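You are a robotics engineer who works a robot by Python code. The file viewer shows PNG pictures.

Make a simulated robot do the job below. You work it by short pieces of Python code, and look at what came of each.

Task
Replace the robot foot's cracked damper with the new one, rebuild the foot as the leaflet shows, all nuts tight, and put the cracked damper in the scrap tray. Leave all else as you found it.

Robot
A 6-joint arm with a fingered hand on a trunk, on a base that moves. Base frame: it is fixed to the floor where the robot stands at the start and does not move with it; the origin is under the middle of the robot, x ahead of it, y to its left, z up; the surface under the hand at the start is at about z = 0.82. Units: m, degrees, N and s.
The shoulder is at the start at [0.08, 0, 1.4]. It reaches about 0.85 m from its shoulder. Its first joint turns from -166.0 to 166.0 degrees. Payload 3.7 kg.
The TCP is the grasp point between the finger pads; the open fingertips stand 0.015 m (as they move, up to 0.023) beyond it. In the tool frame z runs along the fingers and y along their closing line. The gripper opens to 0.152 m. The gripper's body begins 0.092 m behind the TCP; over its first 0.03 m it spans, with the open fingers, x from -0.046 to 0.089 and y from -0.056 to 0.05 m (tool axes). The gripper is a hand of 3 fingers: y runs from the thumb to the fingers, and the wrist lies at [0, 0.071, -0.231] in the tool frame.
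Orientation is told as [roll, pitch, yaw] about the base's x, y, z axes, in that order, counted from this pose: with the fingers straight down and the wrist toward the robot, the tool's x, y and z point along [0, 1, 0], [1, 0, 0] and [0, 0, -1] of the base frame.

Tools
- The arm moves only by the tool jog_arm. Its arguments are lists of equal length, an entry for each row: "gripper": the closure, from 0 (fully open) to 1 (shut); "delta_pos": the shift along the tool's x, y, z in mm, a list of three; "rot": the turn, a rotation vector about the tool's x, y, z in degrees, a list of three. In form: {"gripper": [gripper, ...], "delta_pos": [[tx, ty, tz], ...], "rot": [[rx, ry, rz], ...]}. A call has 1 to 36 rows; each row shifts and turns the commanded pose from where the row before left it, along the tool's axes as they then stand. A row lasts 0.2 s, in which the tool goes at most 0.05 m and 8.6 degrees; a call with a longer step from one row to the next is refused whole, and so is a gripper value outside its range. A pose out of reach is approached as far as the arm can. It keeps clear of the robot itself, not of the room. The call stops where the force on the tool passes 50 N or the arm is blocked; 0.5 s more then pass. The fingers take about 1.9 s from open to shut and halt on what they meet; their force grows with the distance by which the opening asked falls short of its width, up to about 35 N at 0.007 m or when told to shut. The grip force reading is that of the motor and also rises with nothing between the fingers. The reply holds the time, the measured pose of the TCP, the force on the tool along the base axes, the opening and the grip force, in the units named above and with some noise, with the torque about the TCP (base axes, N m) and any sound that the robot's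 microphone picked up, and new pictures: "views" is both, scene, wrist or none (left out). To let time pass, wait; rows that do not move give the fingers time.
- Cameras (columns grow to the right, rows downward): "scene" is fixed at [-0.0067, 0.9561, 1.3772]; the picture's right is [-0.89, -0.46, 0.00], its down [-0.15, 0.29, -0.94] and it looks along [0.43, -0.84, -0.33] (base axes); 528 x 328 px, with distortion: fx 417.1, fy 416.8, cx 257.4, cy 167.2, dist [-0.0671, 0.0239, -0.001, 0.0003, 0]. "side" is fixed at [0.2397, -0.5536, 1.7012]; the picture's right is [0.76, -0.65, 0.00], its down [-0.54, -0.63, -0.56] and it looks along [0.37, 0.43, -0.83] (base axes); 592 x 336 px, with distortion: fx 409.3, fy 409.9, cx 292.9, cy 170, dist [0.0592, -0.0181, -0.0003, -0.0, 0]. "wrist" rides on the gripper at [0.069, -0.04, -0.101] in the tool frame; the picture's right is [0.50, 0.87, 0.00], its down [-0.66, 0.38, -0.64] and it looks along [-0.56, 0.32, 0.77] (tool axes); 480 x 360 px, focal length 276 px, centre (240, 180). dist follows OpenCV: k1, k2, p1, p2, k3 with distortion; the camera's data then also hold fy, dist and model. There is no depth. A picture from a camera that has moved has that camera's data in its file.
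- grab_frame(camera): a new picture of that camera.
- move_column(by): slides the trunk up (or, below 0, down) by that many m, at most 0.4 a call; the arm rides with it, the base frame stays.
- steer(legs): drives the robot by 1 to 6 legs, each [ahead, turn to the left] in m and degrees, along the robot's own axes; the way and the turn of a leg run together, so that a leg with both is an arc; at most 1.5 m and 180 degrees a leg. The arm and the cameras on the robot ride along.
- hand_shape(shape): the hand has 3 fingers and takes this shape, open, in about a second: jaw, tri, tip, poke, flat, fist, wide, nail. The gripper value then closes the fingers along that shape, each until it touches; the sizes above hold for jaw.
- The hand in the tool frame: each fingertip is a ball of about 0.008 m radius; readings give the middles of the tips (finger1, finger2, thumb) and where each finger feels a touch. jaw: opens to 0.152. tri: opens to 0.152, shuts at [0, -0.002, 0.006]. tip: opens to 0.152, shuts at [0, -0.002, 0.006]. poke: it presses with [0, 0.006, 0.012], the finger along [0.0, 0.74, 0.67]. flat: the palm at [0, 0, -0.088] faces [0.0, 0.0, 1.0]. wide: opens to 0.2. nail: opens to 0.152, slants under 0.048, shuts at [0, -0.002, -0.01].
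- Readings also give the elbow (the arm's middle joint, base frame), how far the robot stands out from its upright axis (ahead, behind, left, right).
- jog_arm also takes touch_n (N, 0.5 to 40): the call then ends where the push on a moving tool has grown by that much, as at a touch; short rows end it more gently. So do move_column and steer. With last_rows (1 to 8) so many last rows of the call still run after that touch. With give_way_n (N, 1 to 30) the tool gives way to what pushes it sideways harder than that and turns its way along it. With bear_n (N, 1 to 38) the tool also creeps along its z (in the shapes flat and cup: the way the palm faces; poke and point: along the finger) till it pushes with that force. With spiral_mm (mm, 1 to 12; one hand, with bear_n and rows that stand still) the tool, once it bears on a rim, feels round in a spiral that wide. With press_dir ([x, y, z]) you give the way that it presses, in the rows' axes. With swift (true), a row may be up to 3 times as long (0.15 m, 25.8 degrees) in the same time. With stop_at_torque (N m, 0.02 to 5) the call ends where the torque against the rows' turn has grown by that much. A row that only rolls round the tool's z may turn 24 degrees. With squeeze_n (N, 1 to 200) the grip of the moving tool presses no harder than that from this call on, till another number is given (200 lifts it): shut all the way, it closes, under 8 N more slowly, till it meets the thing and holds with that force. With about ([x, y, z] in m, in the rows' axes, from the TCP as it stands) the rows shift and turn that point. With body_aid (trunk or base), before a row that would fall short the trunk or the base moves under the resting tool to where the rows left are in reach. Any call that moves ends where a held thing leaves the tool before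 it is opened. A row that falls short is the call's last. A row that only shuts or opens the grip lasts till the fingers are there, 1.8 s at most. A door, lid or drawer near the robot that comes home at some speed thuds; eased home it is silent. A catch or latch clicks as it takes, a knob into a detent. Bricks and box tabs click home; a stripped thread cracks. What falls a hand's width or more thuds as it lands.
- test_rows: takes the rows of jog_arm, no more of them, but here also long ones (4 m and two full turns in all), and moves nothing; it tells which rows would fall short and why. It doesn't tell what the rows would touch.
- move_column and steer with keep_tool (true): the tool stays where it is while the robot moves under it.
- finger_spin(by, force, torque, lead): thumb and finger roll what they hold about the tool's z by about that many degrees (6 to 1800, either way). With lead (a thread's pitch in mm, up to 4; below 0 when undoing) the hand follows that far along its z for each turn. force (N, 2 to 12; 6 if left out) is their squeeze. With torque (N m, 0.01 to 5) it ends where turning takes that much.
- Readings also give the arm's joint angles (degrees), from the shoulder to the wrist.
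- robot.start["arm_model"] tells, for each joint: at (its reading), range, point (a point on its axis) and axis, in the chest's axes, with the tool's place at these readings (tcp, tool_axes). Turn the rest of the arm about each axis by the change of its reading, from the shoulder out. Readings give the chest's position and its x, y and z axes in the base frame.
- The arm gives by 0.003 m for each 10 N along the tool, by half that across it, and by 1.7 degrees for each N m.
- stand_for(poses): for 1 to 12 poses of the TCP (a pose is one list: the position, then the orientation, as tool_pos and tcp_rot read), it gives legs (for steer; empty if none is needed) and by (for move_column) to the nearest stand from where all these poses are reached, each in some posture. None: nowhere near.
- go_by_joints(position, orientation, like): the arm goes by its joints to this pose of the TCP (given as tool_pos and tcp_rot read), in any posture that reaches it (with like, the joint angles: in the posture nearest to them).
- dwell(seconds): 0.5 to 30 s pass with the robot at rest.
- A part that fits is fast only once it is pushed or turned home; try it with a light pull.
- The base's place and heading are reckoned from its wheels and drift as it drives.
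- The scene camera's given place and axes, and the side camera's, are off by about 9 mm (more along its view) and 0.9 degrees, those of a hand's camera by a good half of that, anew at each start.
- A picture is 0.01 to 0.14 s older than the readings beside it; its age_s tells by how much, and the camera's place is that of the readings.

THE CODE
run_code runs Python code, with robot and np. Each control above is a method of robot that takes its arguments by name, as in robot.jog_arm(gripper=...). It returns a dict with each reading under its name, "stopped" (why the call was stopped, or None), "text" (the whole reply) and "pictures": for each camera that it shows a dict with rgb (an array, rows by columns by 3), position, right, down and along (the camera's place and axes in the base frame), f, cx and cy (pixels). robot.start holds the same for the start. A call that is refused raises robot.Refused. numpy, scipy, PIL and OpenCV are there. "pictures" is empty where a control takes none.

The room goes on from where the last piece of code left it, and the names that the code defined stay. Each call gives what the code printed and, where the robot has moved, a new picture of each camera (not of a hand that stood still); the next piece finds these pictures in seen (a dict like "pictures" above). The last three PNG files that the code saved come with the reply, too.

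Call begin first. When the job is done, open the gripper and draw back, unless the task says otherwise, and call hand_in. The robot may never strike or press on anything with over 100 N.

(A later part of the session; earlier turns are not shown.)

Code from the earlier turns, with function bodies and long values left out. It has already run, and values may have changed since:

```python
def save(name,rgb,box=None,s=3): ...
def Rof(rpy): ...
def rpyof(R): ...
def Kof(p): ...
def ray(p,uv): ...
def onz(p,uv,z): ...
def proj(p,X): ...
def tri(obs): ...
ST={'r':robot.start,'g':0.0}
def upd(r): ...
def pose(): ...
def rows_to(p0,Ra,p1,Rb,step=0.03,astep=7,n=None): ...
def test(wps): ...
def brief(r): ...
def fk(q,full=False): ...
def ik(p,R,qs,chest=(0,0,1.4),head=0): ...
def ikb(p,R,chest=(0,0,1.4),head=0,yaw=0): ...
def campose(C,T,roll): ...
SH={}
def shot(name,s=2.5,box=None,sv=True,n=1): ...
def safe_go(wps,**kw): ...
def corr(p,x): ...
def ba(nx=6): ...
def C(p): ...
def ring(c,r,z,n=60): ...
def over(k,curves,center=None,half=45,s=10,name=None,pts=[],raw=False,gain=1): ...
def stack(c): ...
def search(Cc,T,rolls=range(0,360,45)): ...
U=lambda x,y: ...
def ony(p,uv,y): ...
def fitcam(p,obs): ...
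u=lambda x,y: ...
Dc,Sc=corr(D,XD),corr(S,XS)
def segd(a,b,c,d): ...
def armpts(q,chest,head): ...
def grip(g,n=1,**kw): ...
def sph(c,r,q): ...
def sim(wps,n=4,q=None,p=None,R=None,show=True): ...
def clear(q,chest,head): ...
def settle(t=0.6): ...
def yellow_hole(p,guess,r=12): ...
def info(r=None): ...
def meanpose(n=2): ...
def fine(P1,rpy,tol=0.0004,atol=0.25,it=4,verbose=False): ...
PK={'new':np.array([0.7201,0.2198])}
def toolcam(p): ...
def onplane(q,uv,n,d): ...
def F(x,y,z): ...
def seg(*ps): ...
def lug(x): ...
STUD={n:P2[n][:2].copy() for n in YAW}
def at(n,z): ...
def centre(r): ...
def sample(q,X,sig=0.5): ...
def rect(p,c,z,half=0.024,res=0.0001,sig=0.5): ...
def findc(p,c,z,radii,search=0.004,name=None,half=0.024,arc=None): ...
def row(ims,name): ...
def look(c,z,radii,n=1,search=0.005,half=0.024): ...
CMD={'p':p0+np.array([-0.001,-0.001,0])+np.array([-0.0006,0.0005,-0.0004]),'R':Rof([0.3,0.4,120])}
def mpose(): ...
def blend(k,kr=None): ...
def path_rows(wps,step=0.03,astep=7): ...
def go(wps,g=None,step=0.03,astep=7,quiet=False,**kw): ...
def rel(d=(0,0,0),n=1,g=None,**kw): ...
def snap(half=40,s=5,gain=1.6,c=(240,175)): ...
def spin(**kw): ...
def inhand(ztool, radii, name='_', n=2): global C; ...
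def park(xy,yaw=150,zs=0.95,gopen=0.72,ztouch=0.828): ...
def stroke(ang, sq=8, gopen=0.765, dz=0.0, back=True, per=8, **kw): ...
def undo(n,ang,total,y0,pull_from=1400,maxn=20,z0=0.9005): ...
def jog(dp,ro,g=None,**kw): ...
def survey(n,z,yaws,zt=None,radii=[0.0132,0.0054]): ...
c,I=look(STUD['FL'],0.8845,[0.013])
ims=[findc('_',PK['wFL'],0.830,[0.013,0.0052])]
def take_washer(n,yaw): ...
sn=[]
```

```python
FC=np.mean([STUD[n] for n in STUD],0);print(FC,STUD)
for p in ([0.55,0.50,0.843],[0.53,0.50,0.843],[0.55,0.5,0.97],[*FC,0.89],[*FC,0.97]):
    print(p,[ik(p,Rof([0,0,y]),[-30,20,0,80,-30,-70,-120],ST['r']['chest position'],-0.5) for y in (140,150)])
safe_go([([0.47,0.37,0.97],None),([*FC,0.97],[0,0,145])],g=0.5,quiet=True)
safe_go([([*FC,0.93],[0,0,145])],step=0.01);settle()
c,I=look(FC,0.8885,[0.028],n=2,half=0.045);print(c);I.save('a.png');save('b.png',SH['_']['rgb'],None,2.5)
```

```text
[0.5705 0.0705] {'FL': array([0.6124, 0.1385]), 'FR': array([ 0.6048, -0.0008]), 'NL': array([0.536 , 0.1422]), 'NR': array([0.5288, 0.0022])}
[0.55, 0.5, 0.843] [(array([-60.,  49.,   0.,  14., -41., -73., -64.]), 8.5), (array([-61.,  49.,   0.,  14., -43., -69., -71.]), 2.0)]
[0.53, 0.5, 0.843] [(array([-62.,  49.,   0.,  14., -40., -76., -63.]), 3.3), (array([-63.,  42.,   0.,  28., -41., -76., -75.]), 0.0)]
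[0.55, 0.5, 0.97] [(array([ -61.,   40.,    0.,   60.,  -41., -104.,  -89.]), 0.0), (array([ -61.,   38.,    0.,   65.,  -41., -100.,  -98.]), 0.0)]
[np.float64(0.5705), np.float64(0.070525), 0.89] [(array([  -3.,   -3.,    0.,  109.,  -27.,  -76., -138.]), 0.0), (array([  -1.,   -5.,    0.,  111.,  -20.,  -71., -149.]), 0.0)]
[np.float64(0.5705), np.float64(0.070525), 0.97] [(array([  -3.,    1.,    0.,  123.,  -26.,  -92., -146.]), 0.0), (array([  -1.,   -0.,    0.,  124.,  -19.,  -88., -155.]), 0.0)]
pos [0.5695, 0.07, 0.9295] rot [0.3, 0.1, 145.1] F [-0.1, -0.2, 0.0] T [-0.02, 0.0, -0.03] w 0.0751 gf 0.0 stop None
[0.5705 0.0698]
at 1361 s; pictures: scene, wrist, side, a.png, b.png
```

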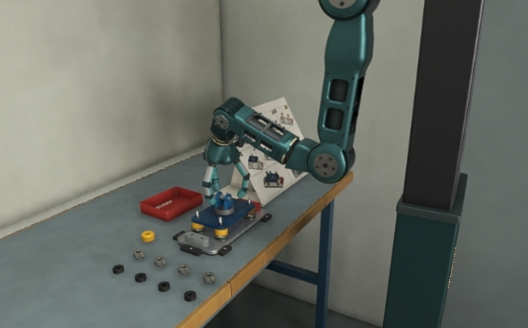

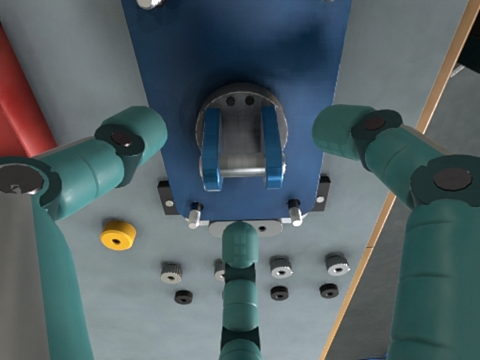

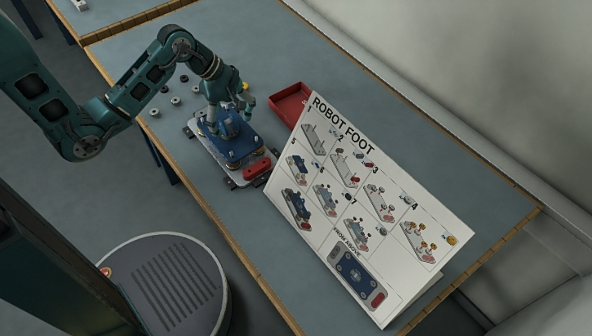

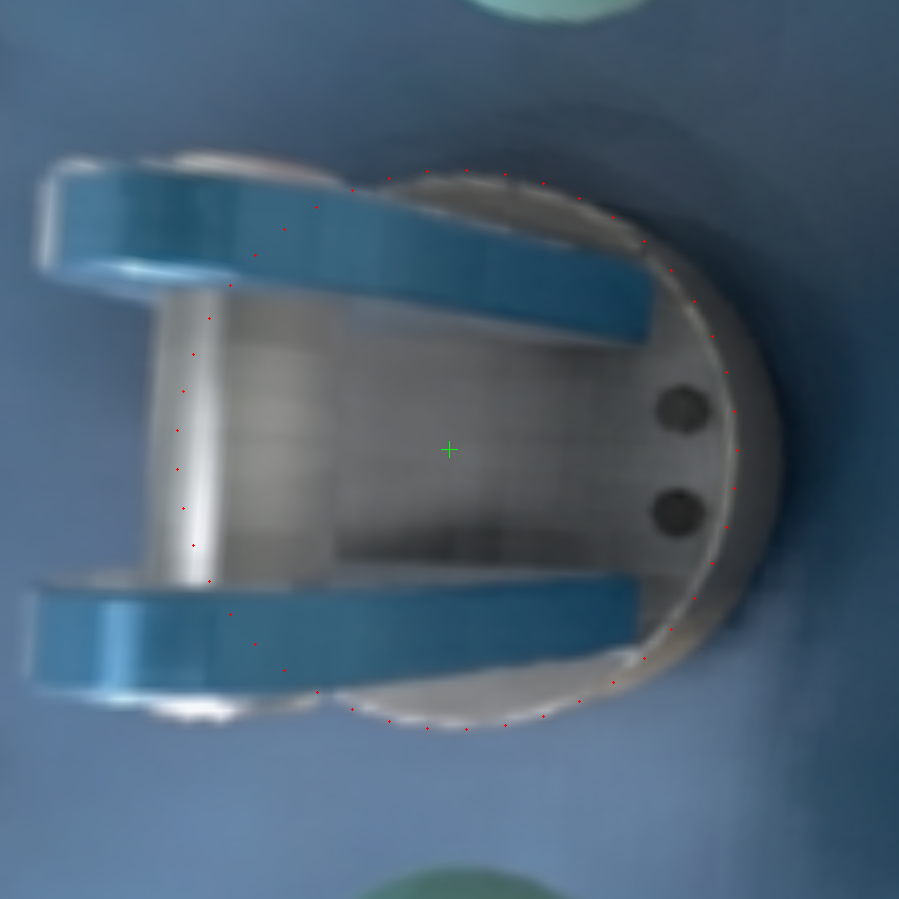

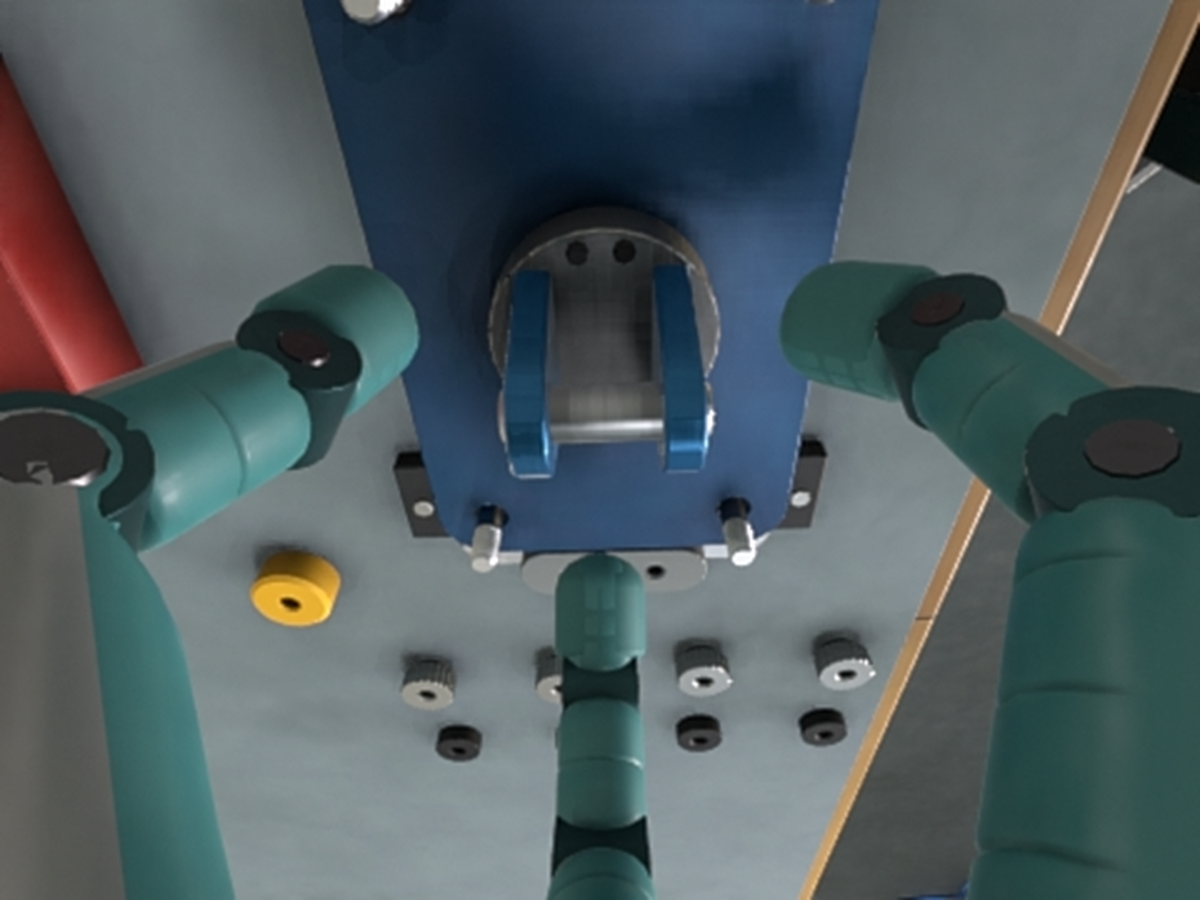

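```python
PY=[0,0,147]
go([([*FC,0.90],PY)],step=0.008,quiet=True)
r=go([([*FC,0.884],PY)],step=0.0015,touch_n=2.5);print(r.get('touch'))
rel((0,0,0.0008))
r=grip(1.0,1,squeeze_n=22);r=grip(1.0,4);info();print(centre(r),r.get('mean force'))
shot('pl0',2,n=2);PL0=(CMD['p'].copy(),CMD['R'].copy(),mpose())
r=rel((0,0,0.008),n=8,touch_n=10);r=settle(0.8);info();print(r.get('mean force'))
shot('pl1',2,n=2)
```

```text
pos [0.5722, 0.0726, 0.8895] rot [0.0, -0.2, 147.1] F [-0.4, 0.3, 0.5] T [0.03, -0.01, -0.02] w 0.0753 gf 0.1 stop stopped in row 9: the force on the tool changed by as much as was asked; the commanded pose now lies on the row's line, as far along as the tool got
None
pos [0.5724, 0.0728, 0.8892] rot [0.0, 0.0, 147.0] F [2.3, -0.5, 0.7] T [-0.01, -0.04, -0.08] w 0.0468 gf 22.1 stop None
  tips [[0.0285, 0.017, 0.0057], [-0.0272, 0.0155, 0.0057], [0.0002, -0.0302, 0.0058]] touch [[0.0255, 0.0154, 0.0054], [-0.0226, 0.0135, 0.0058], [-0.0007, -0.0246, 0.0054]] {}
(array([0.0011, 0.0014]), np.float64(0.03158545412983079)) [2.27, 0.48, 0.06]
pos [0.5706, 0.071, 0.8986] rot [0.0, -0.1, 146.7] F [1.5, 1.7, -5.8] T [0.01, -0.07, -0.17] w 0.0468 gf 21.9 stop None
  tips [[0.0285, 0.017, 0.0057], [-0.0272, 0.0155, 0.0057], [0.0002, -0.0302, 0.0058]] touch [[0.0249, 0.015, 0.0062], [-0.0215, 0.0136, 0.0062], [-0.0002, -0.0246, 0.0053]] {}
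[1.54, 1.12, -5.7]
at 1372 s; pictures: scene, wrist, side, pl0.png, pl1.png
```

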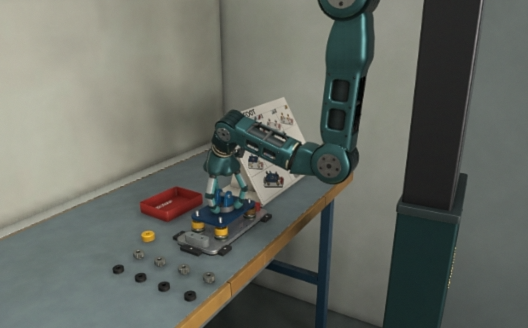

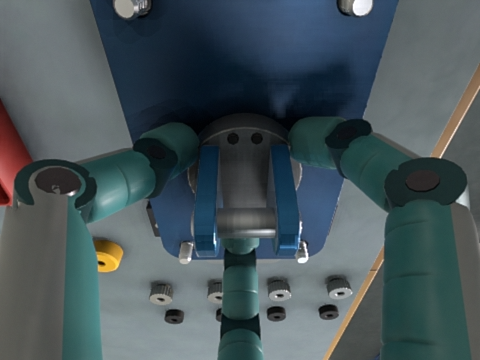

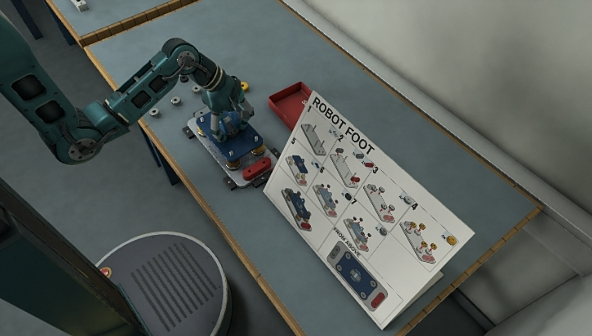

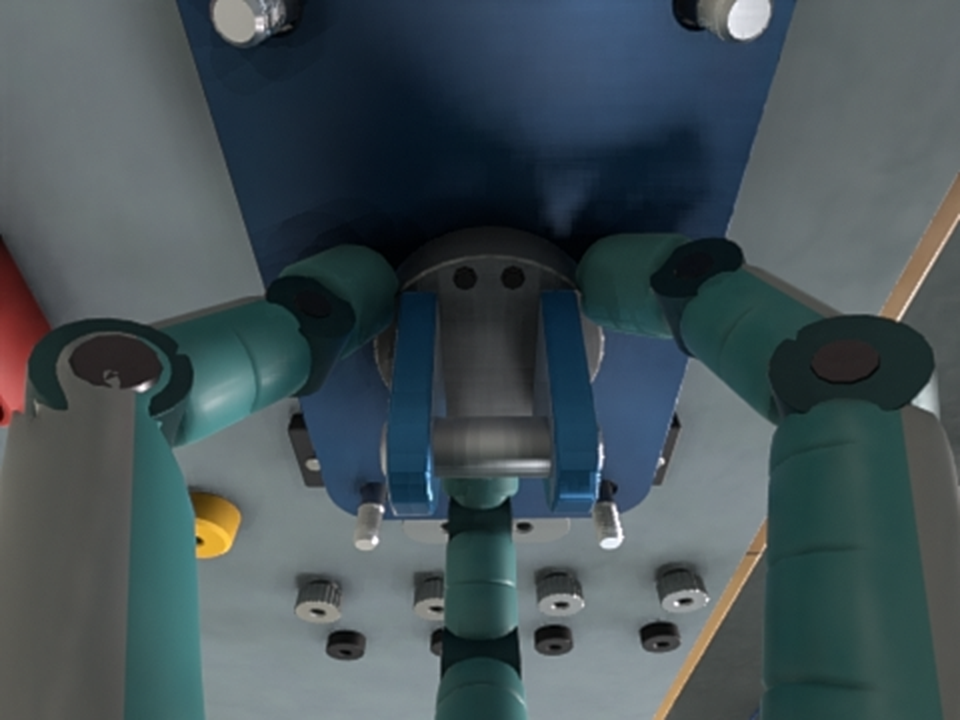

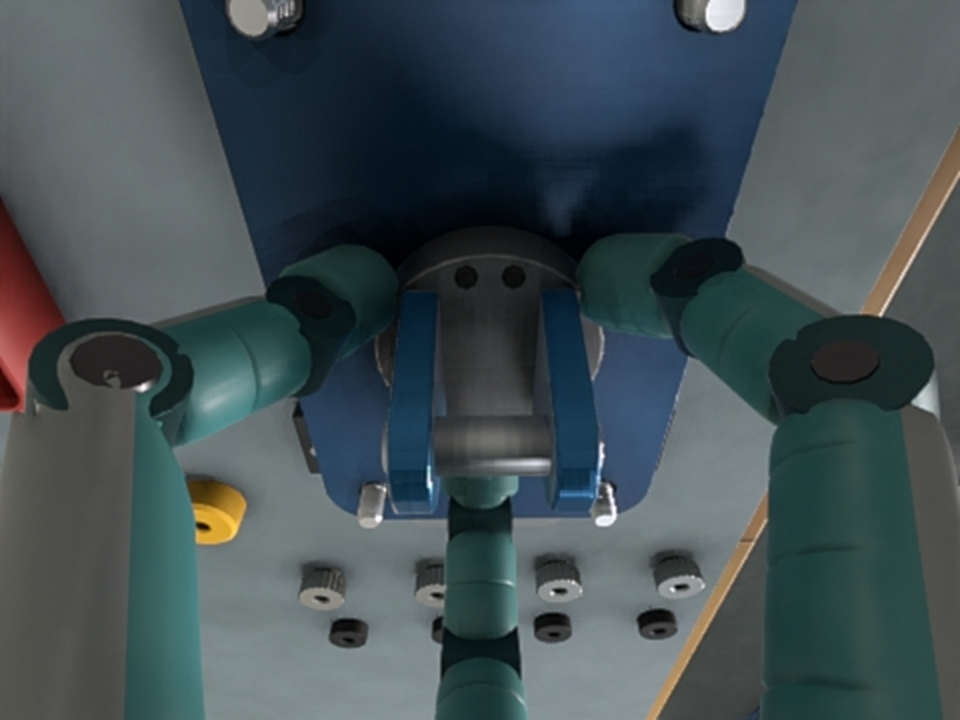

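```python
r=rel((0,0,0.013),n=10,touch_n=8);r=settle(0.8);brief(r);print(r.get('mean force'));shot('pl2',2,n=2)
assert not r['stopped']
r=rel((0,0,0.012),n=10,touch_n=8);r=settle(0.8);info();print(r.get('mean force'));shot('pl3',2,n=2)
```

```text
pos [0.5711, 0.0708, 0.9112] rot [0.0, -0.1, 146.7] F [0.9, 0.2, -6.6] T [0.01, -0.08, -0.12] w 0.0473 gf 21.7 stop None
[1.78, 0.67, -5.64]
pos [0.5702, 0.0711, 0.9241] rot [-0.1, -0.1, 147.0] F [-0.2, 0.7, -4.9] T [0.01, -0.02, 0.0] w 0.0468 gf 21.8 stop None
  tips [[0.0296, 0.0177, 0.0064], [-0.0266, 0.0151, 0.0061], [0.0002, -0.0302, 0.0058]] touch [[0.0249, 0.0154, 0.0056], [-0.0219, 0.0141, 0.0057], [0.0004, -0.0242, 0.0058]] {}
[-0.06, 0.22, -5.48]
at 1378 s; pictures: scene, wrist, side, pl2.png, pl3.png
```

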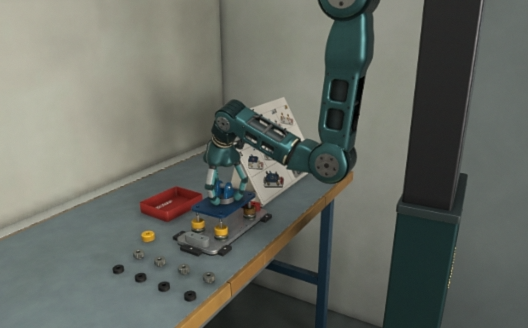

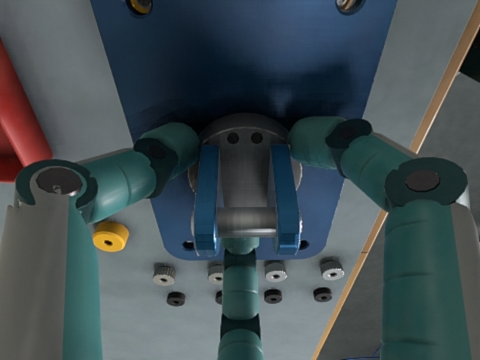

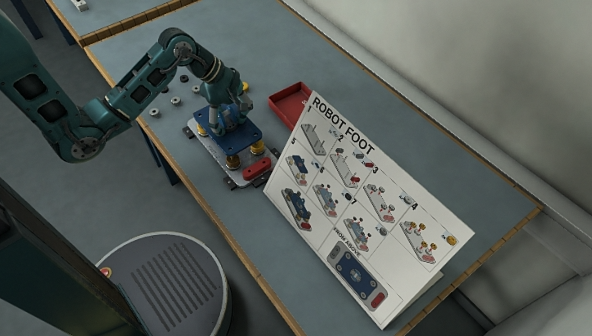

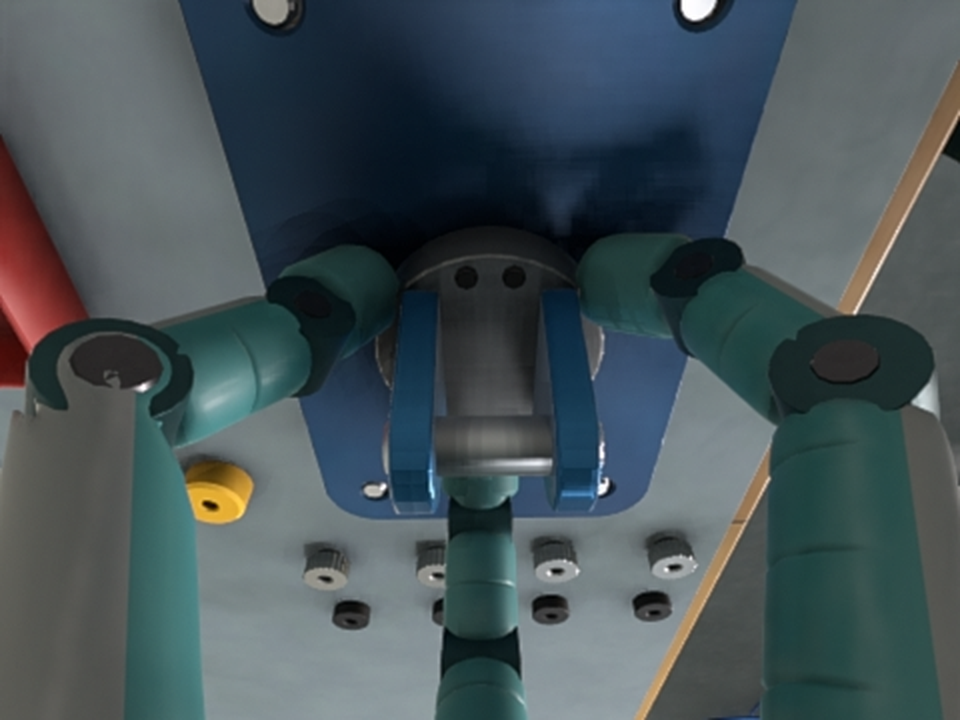

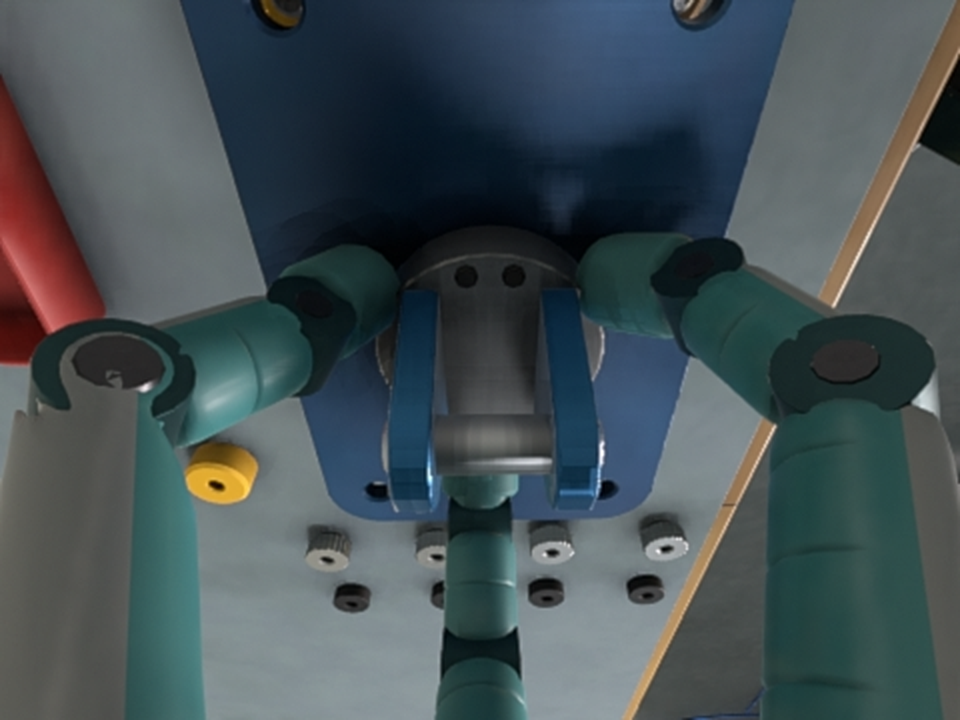

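```python
PP=np.array([0.525,0.497]);PPY=[0,0,153]
safe_go([([*FC,0.945],PY),([0.55,0.3,0.945],PY),([*PP,0.93],PPY),([*PP,0.86],PPY)],step=0.018);settle()
shot('pl4',2,n=1);info()
r=go([([*PP,0.834],PPY)],step=0.0015,touch_n=5);r=settle(0.8);info();print(r.get('mean force'))
```

```text
pos [0.5241, 0.4971, 0.8597] rot [0.1, 0.0, 152.8] F [-1.0, -0.2, -6.1] T [-0.01, -0.01, 0.01] w 0.0459 gf 22.0 stop None
pos [0.5238, 0.4968, 0.8597] rot [0.1, 0.0, 152.9] F [0.3, 0.0, -5.0] T [-0.03, 0.03, -0.02] w 0.046 gf 22.3 stop None
  tips [[0.0288, 0.0171, 0.0057], [-0.028, 0.0155, 0.0053], [0.0002, -0.0302, 0.0058]] touch [[0.0246, 0.0151, 0.0055], [-0.0216, 0.0135, 0.0057], [-0.0001, -0.0247, 0.0059]] {}
pos [0.5232, 0.497, 0.8449] rot [0.1, 0.1, 152.8] F [-0.5, -0.9, -3.2] T [0.0, -0.05, 0.01] w 0.0468 gf 21.9 stop stopped in row 15: the force on the tool changed by as much as was asked; the commanded pose now lies on the row's line, as far along as the tool got
pos [0.5245, 0.4954, 0.8449] rot [0.1, 0.1, 152.9] F [1.0, 0.4, -5.0] T [-0.06, -0.02, 0.03] w 0.0468 gf 21.9 stop None
  tips [[0.0292, 0.0179, 0.0062], [-0.028, 0.0155, 0.0053], [0.0001, -0.0286, 0.0069]] touch [[0.0247, 0.015, 0.0058], [-0.0224, 0.014, 0.0052], [-0.0002, -0.0236, 0.0062]] {}
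[0.07, -0.19, -4.59]
at 1390 s; pictures: scene, wrist, side, pl4.png
```

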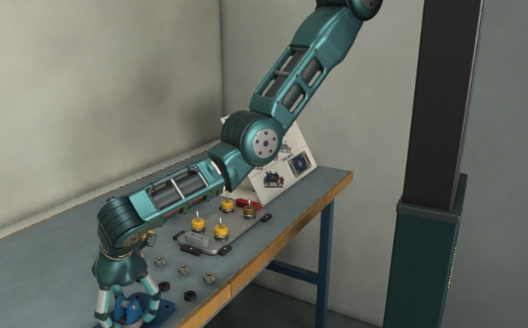

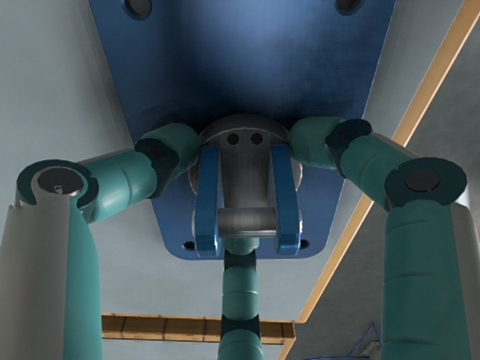

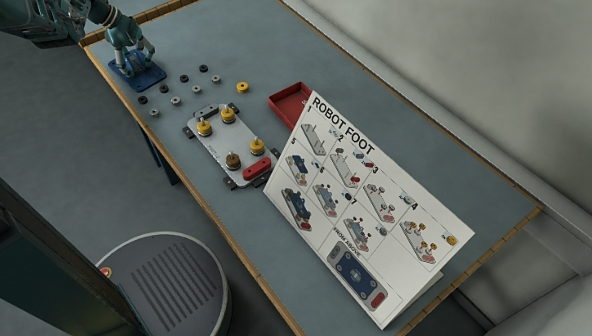

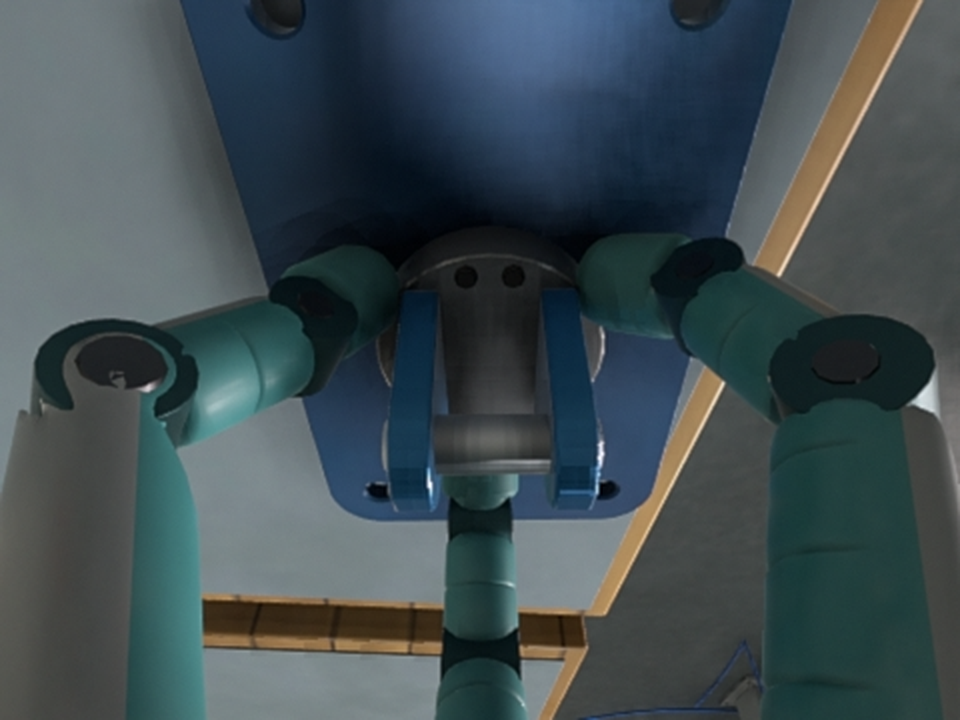

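```python
for i in range(4):
    rel((0,0,-0.001));r=settle(0.6);print(r['tool_pos'],r.get('mean force'))
    if r['mean force'][2]>-1: break
PLP=(CMD['p'].copy(),CMD['R'].copy(),mpose());shot('pl5',sv=False,n=2)
grip(0.5,3);shot('pl6',sv=False,n=2)
safe_go([([*PP,0.93],PPY)],step=0.012);settle();shot('pl7',sv=False,n=2)
safe_go([([*PP,0.96],PPY),([0.57,0.2,0.96],[0,0,140]),([0.56,0.07,0.96],[0,0,135])],g=0.2,quiet=True);settle();shot('d1',2.5,n=3)
safe_go([([0.575,0.02,0.93],[0,0,110])],quiet=True);settle();shot('d2',2.5,n=3)
safe_go([([0.575,0.14,0.93],[0,0,150])],quiet=True);settle();shot('d3',2.5,n=3)
```

```text
[0.5246, 0.4955, 0.8447] [-0.26, -0.35, -4.01]
[0.5246, 0.4956, 0.8445] [-0.36, -0.85, -0.46]
pos [0.5254, 0.495, 0.9306] rot [0.1, 0.0, 153.3] F [0.6, 0.4, -0.1] T [0.02, -0.01, 0.02] w 0.0755 gf 0.0 stop None
at 1406 s; pictures: scene, wrist, side, d1.png, d2.png, d3.png
```

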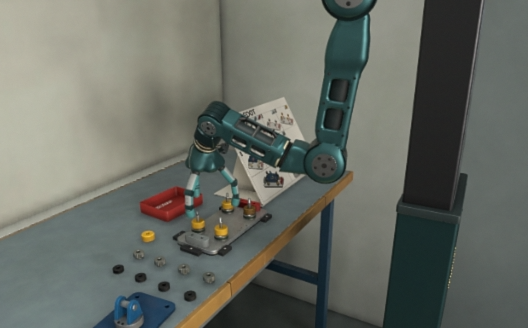

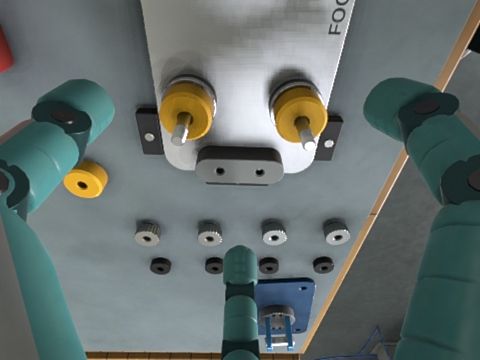

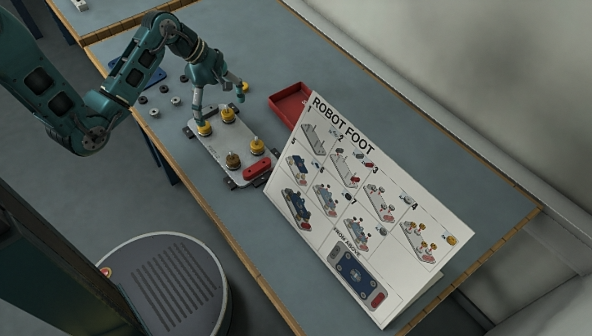

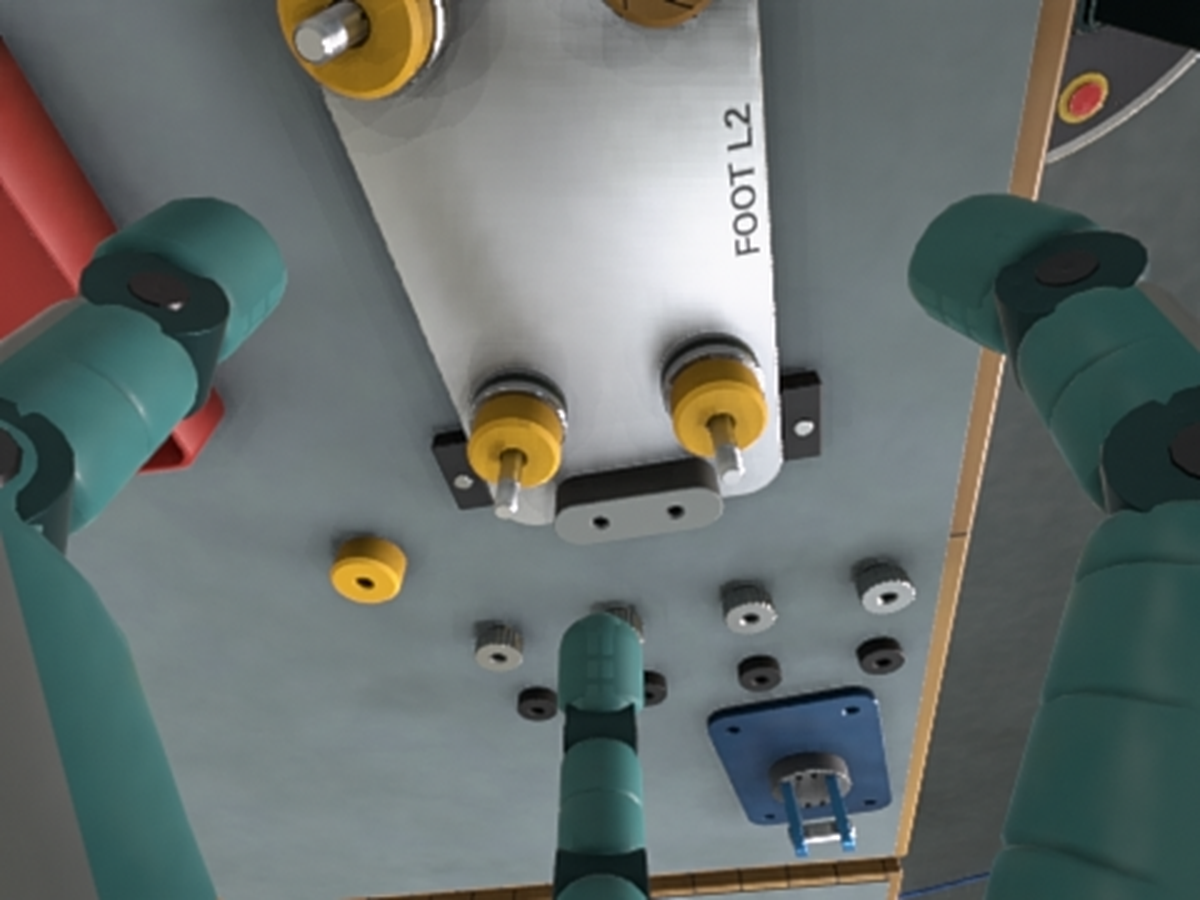

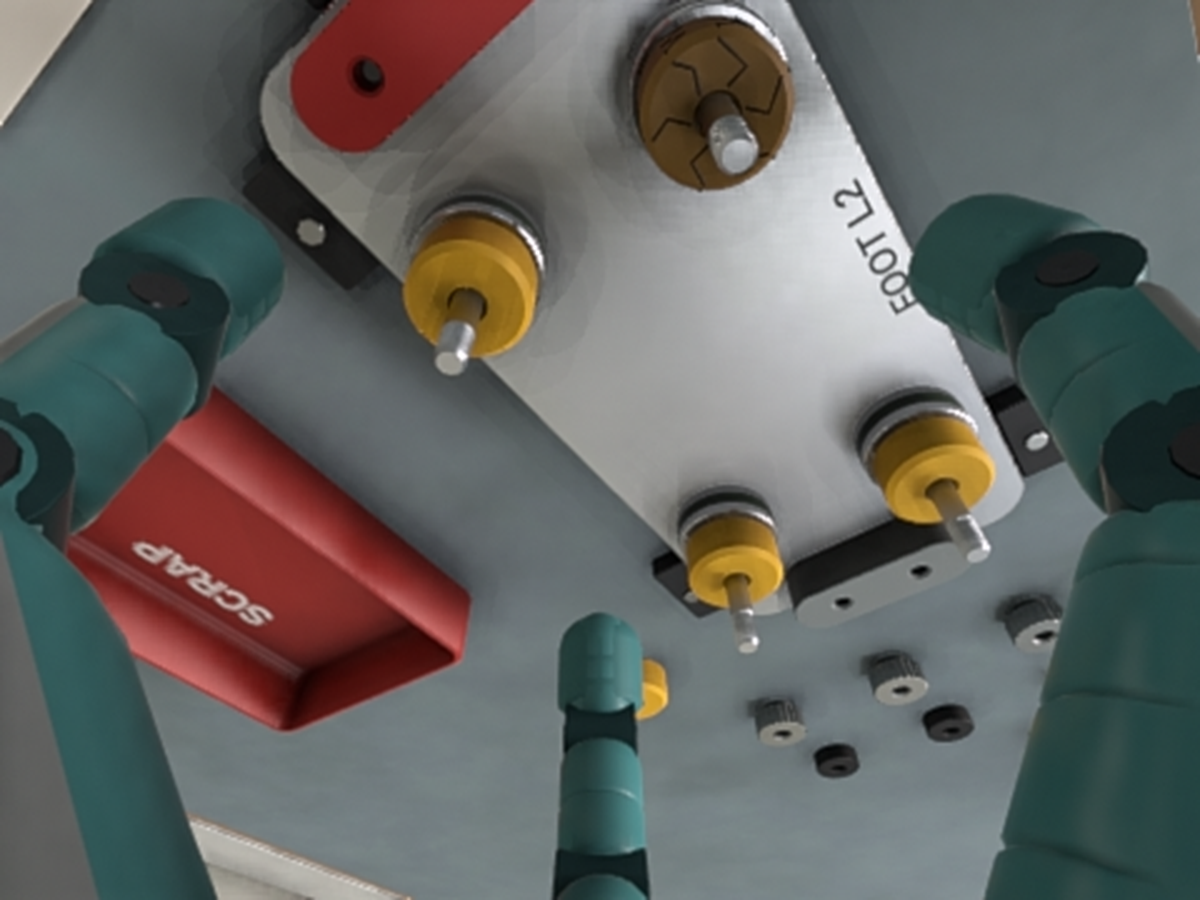

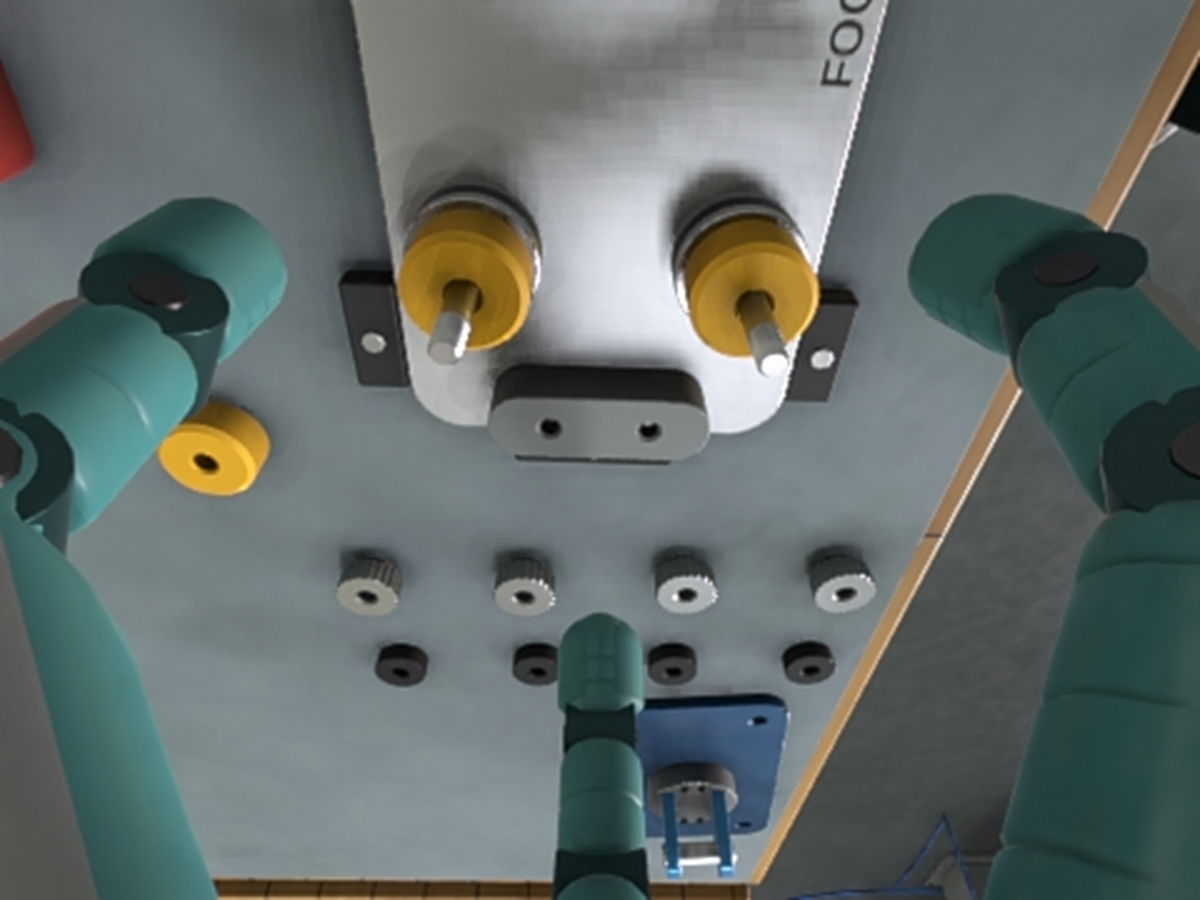

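```python
for uv in [(470,598),(460,660),(283,730)]: print('tray',onz(C('d2'),np.array(uv)/2.5,0.85))
safe_go([([0.56,0.10,0.95],[0,0,125]),(at('NR',0.95),[0,0,90]),(at('NR',0.885),[0,0,88])],g=0.68,step=0.02,quiet=True);settle()
c,I=look(STUD['NR'],0.865,[0.0168]);print(c,mpose()[0]);I.save('a.png')
r=go([(at('NR',0.8655),[0,0,88])],step=0.002,touch_n=2.5);print(r.get('touch'))
r=grip(1.0,1,squeeze_n=10);r=grip(1.0,3);info();print(centre(r));ims=[snap(50,4)]
r=rel((0,0,0.02),n=10,touch_n=6);info();ims.append(snap(50,4))
if not r['stopped']: r=rel((0,0,0.04),n=12,touch_n=6);info();ims.append(snap(50,4))
row(ims,'b.png')
```

```text
tray [0.7114 0.0971 0.85  ]
tray [0.7477 0.1251 0.85  ]
tray [0.8632 0.1091 0.85  ]
[0.5283 0.0019] [0.5293 0.0015 0.8832]
pos [0.5293, 0.0026, 0.8659] rot [-0.1, 0.1, 88.0] F [-0.9, -1.0, 0.2] T [0.0, 0.02, 0.0] w 0.0483 gf 0.1 stop None
None
pos [0.5296, 0.0025, 0.8661] rot [-0.1, 0.1, 88.0] F [-0.2, 0.4, 0.1] T [0.01, 0.04, 0.0] w 0.0288 gf 7.1 stop None
  tips [[0.0214, 0.0128, 0.0069], [-0.0175, 0.011, 0.0049], [0.0009, -0.022, 0.0059]] touch [[0.0164, 0.0087, 0.0062], [-0.0129, 0.009, 0.0053], [0.001, -0.0161, 0.0059]] {}
(array([0.0025, 0.0005]), np.float64(0.022564224408914528))
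pos [0.5307, 0.0024, 0.8861] rot [-0.1, 0.2, 87.9] F [-0.3, 0.3, 0.3] T [0.01, 0.0, -0.01] w 0.0284 gf 7.4 stop None
  tips [[0.0219, 0.0128, 0.006], [-0.0183, 0.0107, 0.0063], [0.0009, -0.022, 0.0059]] touch [[0.0166, 0.0092, 0.0057], [-0.0127, 0.0087, 0.0058], [0.0007, -0.0169, 0.0061]] {}
pos [0.5293, 0.0019, 0.924] rot [-0.1, 0.2, 88.0] F [-0.2, -0.4, -0.5] T [-0.02, -0.03, -0.01] w 0.0288 gf 7.3 stop None
  tips [[0.0219, 0.0128, 0.006], [-0.0178, 0.0117, 0.0057], [0.0009, -0.022, 0.0059]] touch [[0.0171, 0.0089, 0.0056], [-0.0125, 0.0082, 0.006], [0.0002, -0.0158, 0.0063]] {}
at 1420 s; pictures: scene, wrist, side, a.png, b.png
```

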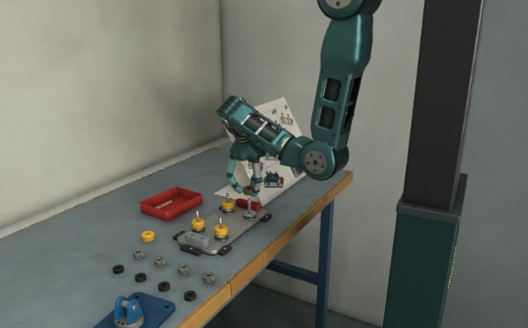

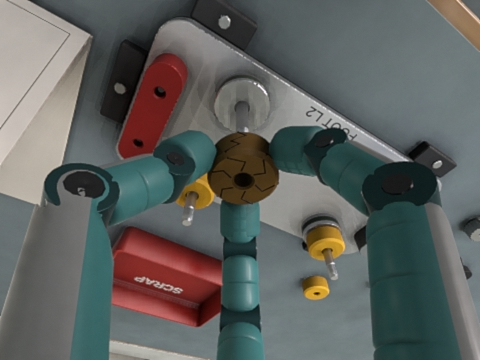

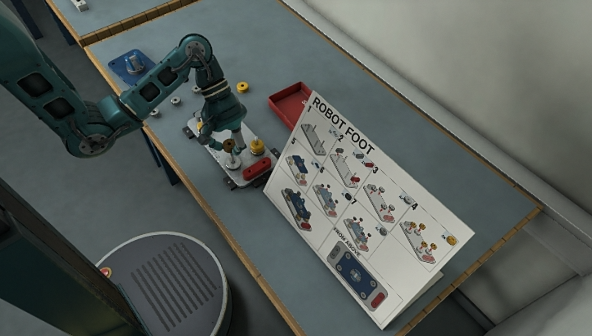

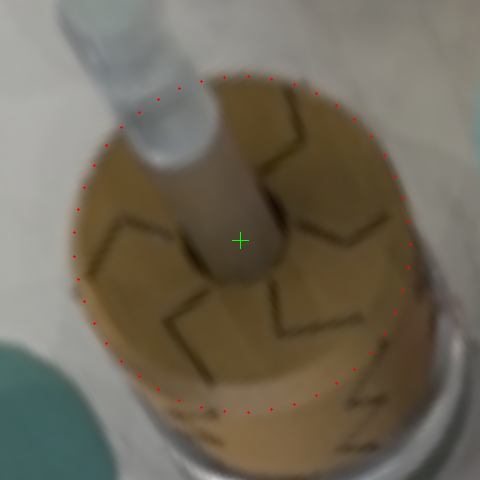

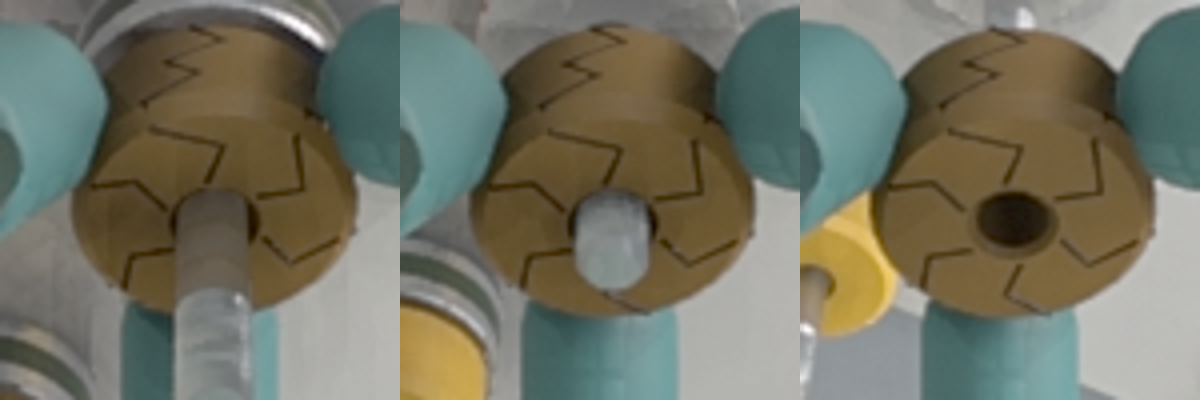

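```python
u=lambda x,y:np.array([120+x/5,80+y/5])
for xy in [(102,612),(238,656),(412,570),(283,535)]: print(onz(Sc,u(*xy),0.852))
print(tri([(Sc,u(238,656)),(Dc,(170+790/8,80+143/8)),(C('d2'),(460/2.5,660/2.5))]))
for p in ([0.78,0.05,0.84],[0.77,0.05,0.84],[0.77,0.05,0.95]):
    print(p,[ik(p,Rof([0,0,y]),[0,30,0,50,-30,-70,-120],ST['r']['chest position'],-0.5) for y in (130,140,150)])
safe_go([(at('NR',0.96),None),([0.6,0.08,0.96],[0,0,125]),([0.76,0.06,0.94],[0,0,140])],step=0.02);settle();shot('tr',2.5)
```

```text
[0.8494 0.0997 0.852 ]
[0.7352 0.1103 0.852 ]
[ 0.7169 -0.0403  0.852 ]
[ 0.8273 -0.0499  0.852 ]
(array([0.7331, 0.1142, 0.8567]), [0.0026, 0.002, 0.0042])
[0.78, 0.05, 0.84] [(array([  -1.,   49.,    0.,   14.,  -46.,  -44., -101.]), 0.8), (array([   0.,   41.,    0.,   30.,  -36.,  -44., -120.]), 0.0), (array([   2.,   38.,    0.,   36.,  -27.,  -41., -136.]), 0.0)]
[0.77, 0.05, 0.84] [(array([  -1.,   40.,    0.,   31.,  -40.,  -51., -110.]), 0.0), (array([   0.,   37.,    0.,   38.,  -34.,  -47., -124.]), 0.0), (array([   2.,   34.,    0.,   43.,  -26.,  -44., -139.]), 0.0)]
[0.77, 0.05, 0.95] [(array([  -1.,   34.,    0.,   67.,  -31.,  -76., -129.]), 0.0), (array([   0.,   33.,    0.,   70.,  -25.,  -72., -140.]), 0.0), (array([   2.,   31.,    0.,   73.,  -19.,  -69., -151.]), 0.0)]
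pos [0.76, 0.062, 0.9402] rot [0.0, -0.5, 139.9] F [0.4, 0.2, -0.1] T [0.03, -0.04, 0.0] w 0.0293 gf 7.5 stop None
at 1425 s; pictures: scene, wrist, side, tr.png
```

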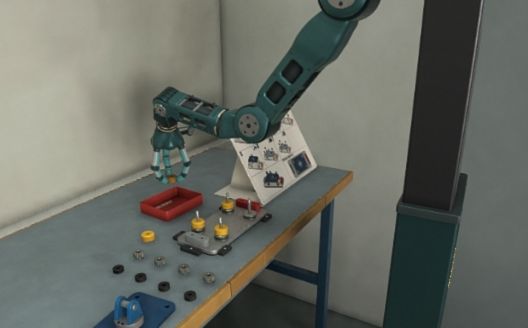

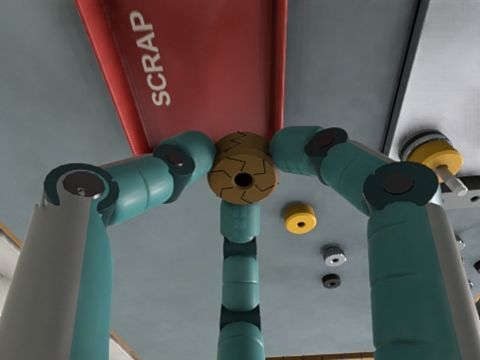

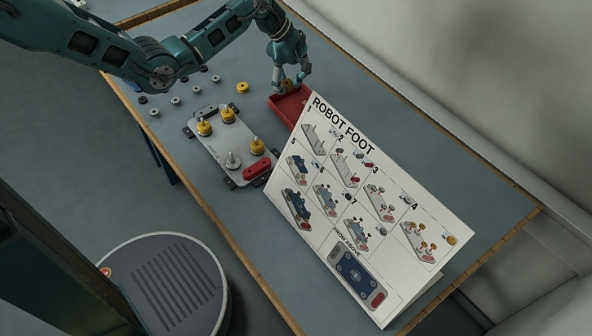

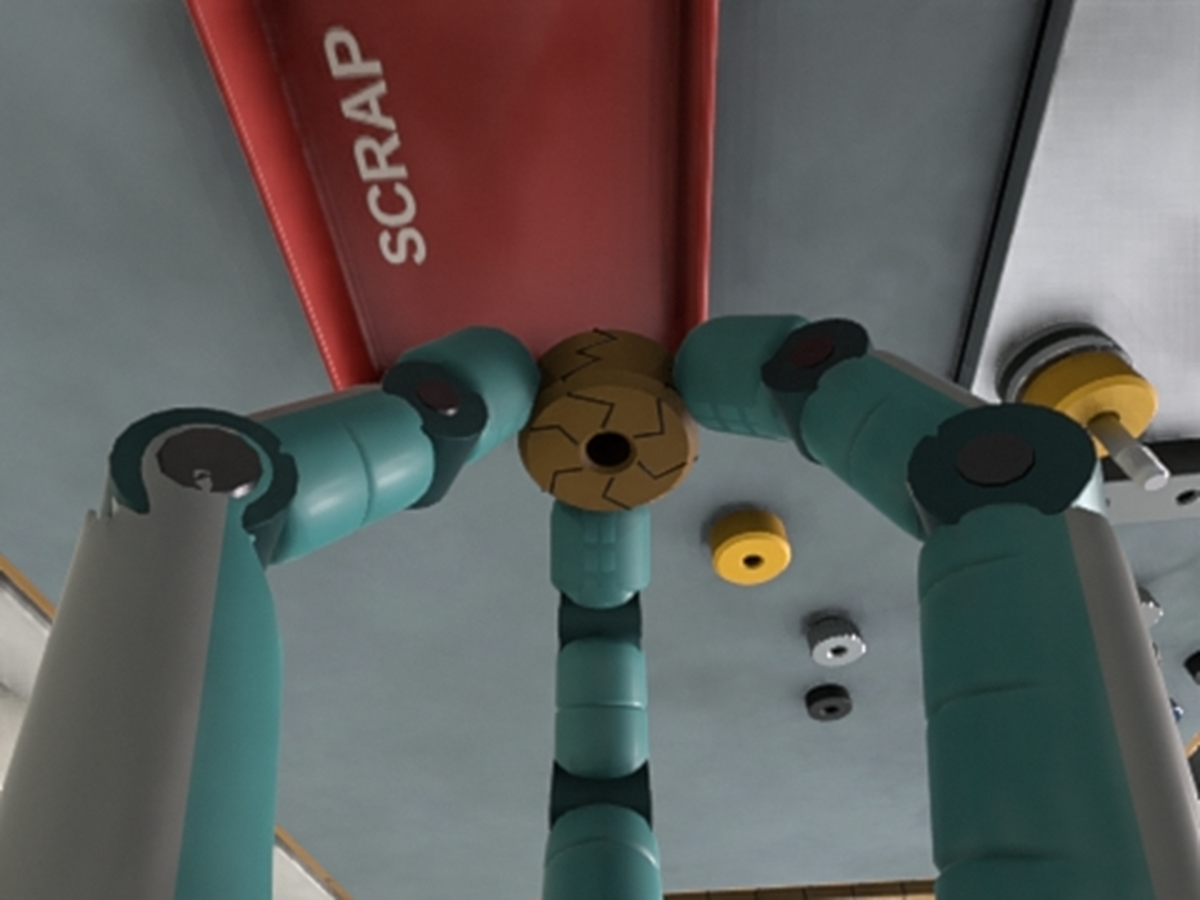

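```python
a=[onz(C('tr'),np.array(uv)/2.5,0.854) for uv in [(714,10),(704,310),(192,10),(335,385)]];print(a)
f=lambda p,q,y:p[0]+(q[0]-p[0])*(y-p[1])/(q[1]-p[1])
xn,xf=f(a[0],a[1],0.04),f(a[2],a[3],0.04);print(xn,xf)
T=np.array([(xn+xf)/2,0.04])
safe_go([([*T,0.90],[0,0,145]),([*T,0.86],[0,0,145])],step=0.012);print(test([([*T,0.836],[0,0,145])]))
r=go([([*T,0.834],[0,0,145])],step=0.0015,touch_n=2.5);info()
```

```text
[array([0.7227, 0.0043, 0.854 ]), array([0.7312, 0.0811, 0.854 ]), array([ 0.8405, -0.0168,  0.854 ]), array([0.8516, 0.0865, 0.854 ])]
0.7266639333460718 0.8466177190410458
pos [0.7879, 0.0408, 0.8599] rot [-0.1, -0.2, 145.0] F [-0.2, 0.4, -1.1] T [-0.01, -0.02, -0.01] w 0.0293 gf 6.9 stop None
every row is in reach
fingertips at the last pose, as now bent (base frame): [[0.764, 0.029, 0.83], [0.788, 0.061, 0.83], [0.805, 0.027, 0.83]]
pos [0.7875, 0.0407, 0.8411] rot [-0.1, -0.2, 145.0] F [0.1, 0.3, 2.1] T [0.01, -0.03, 0.0] w 0.0284 gf 8.2 stop stopped in row 16: the force on the tool changed by as much as was asked; the commanded pose now lies on the row's line, as far along as the tool got
pos [0.7875, 0.0407, 0.8411] rot [-0.1, -0.2, 145.0] F [0.1, 0.3, 2.1] T [0.01, -0.03, 0.0] w 0.0284 gf 8.2 stop stopped in row 16: the force on the tool changed by as much as was asked; the commanded pose now lies on the row's line, as far along as the tool got
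  tips [[0.0224, 0.0139, 0.0061], [-0.0177, 0.0101, 0.0064], [0.0009, -0.022, 0.0059]] touch [[0.0172, 0.0086, 0.0063], [-0.0128, 0.0091, 0.0054], [0.0011, -0.0154, 0.0066]] {}
at 1431 s; pictures: scene, wrist, side
```

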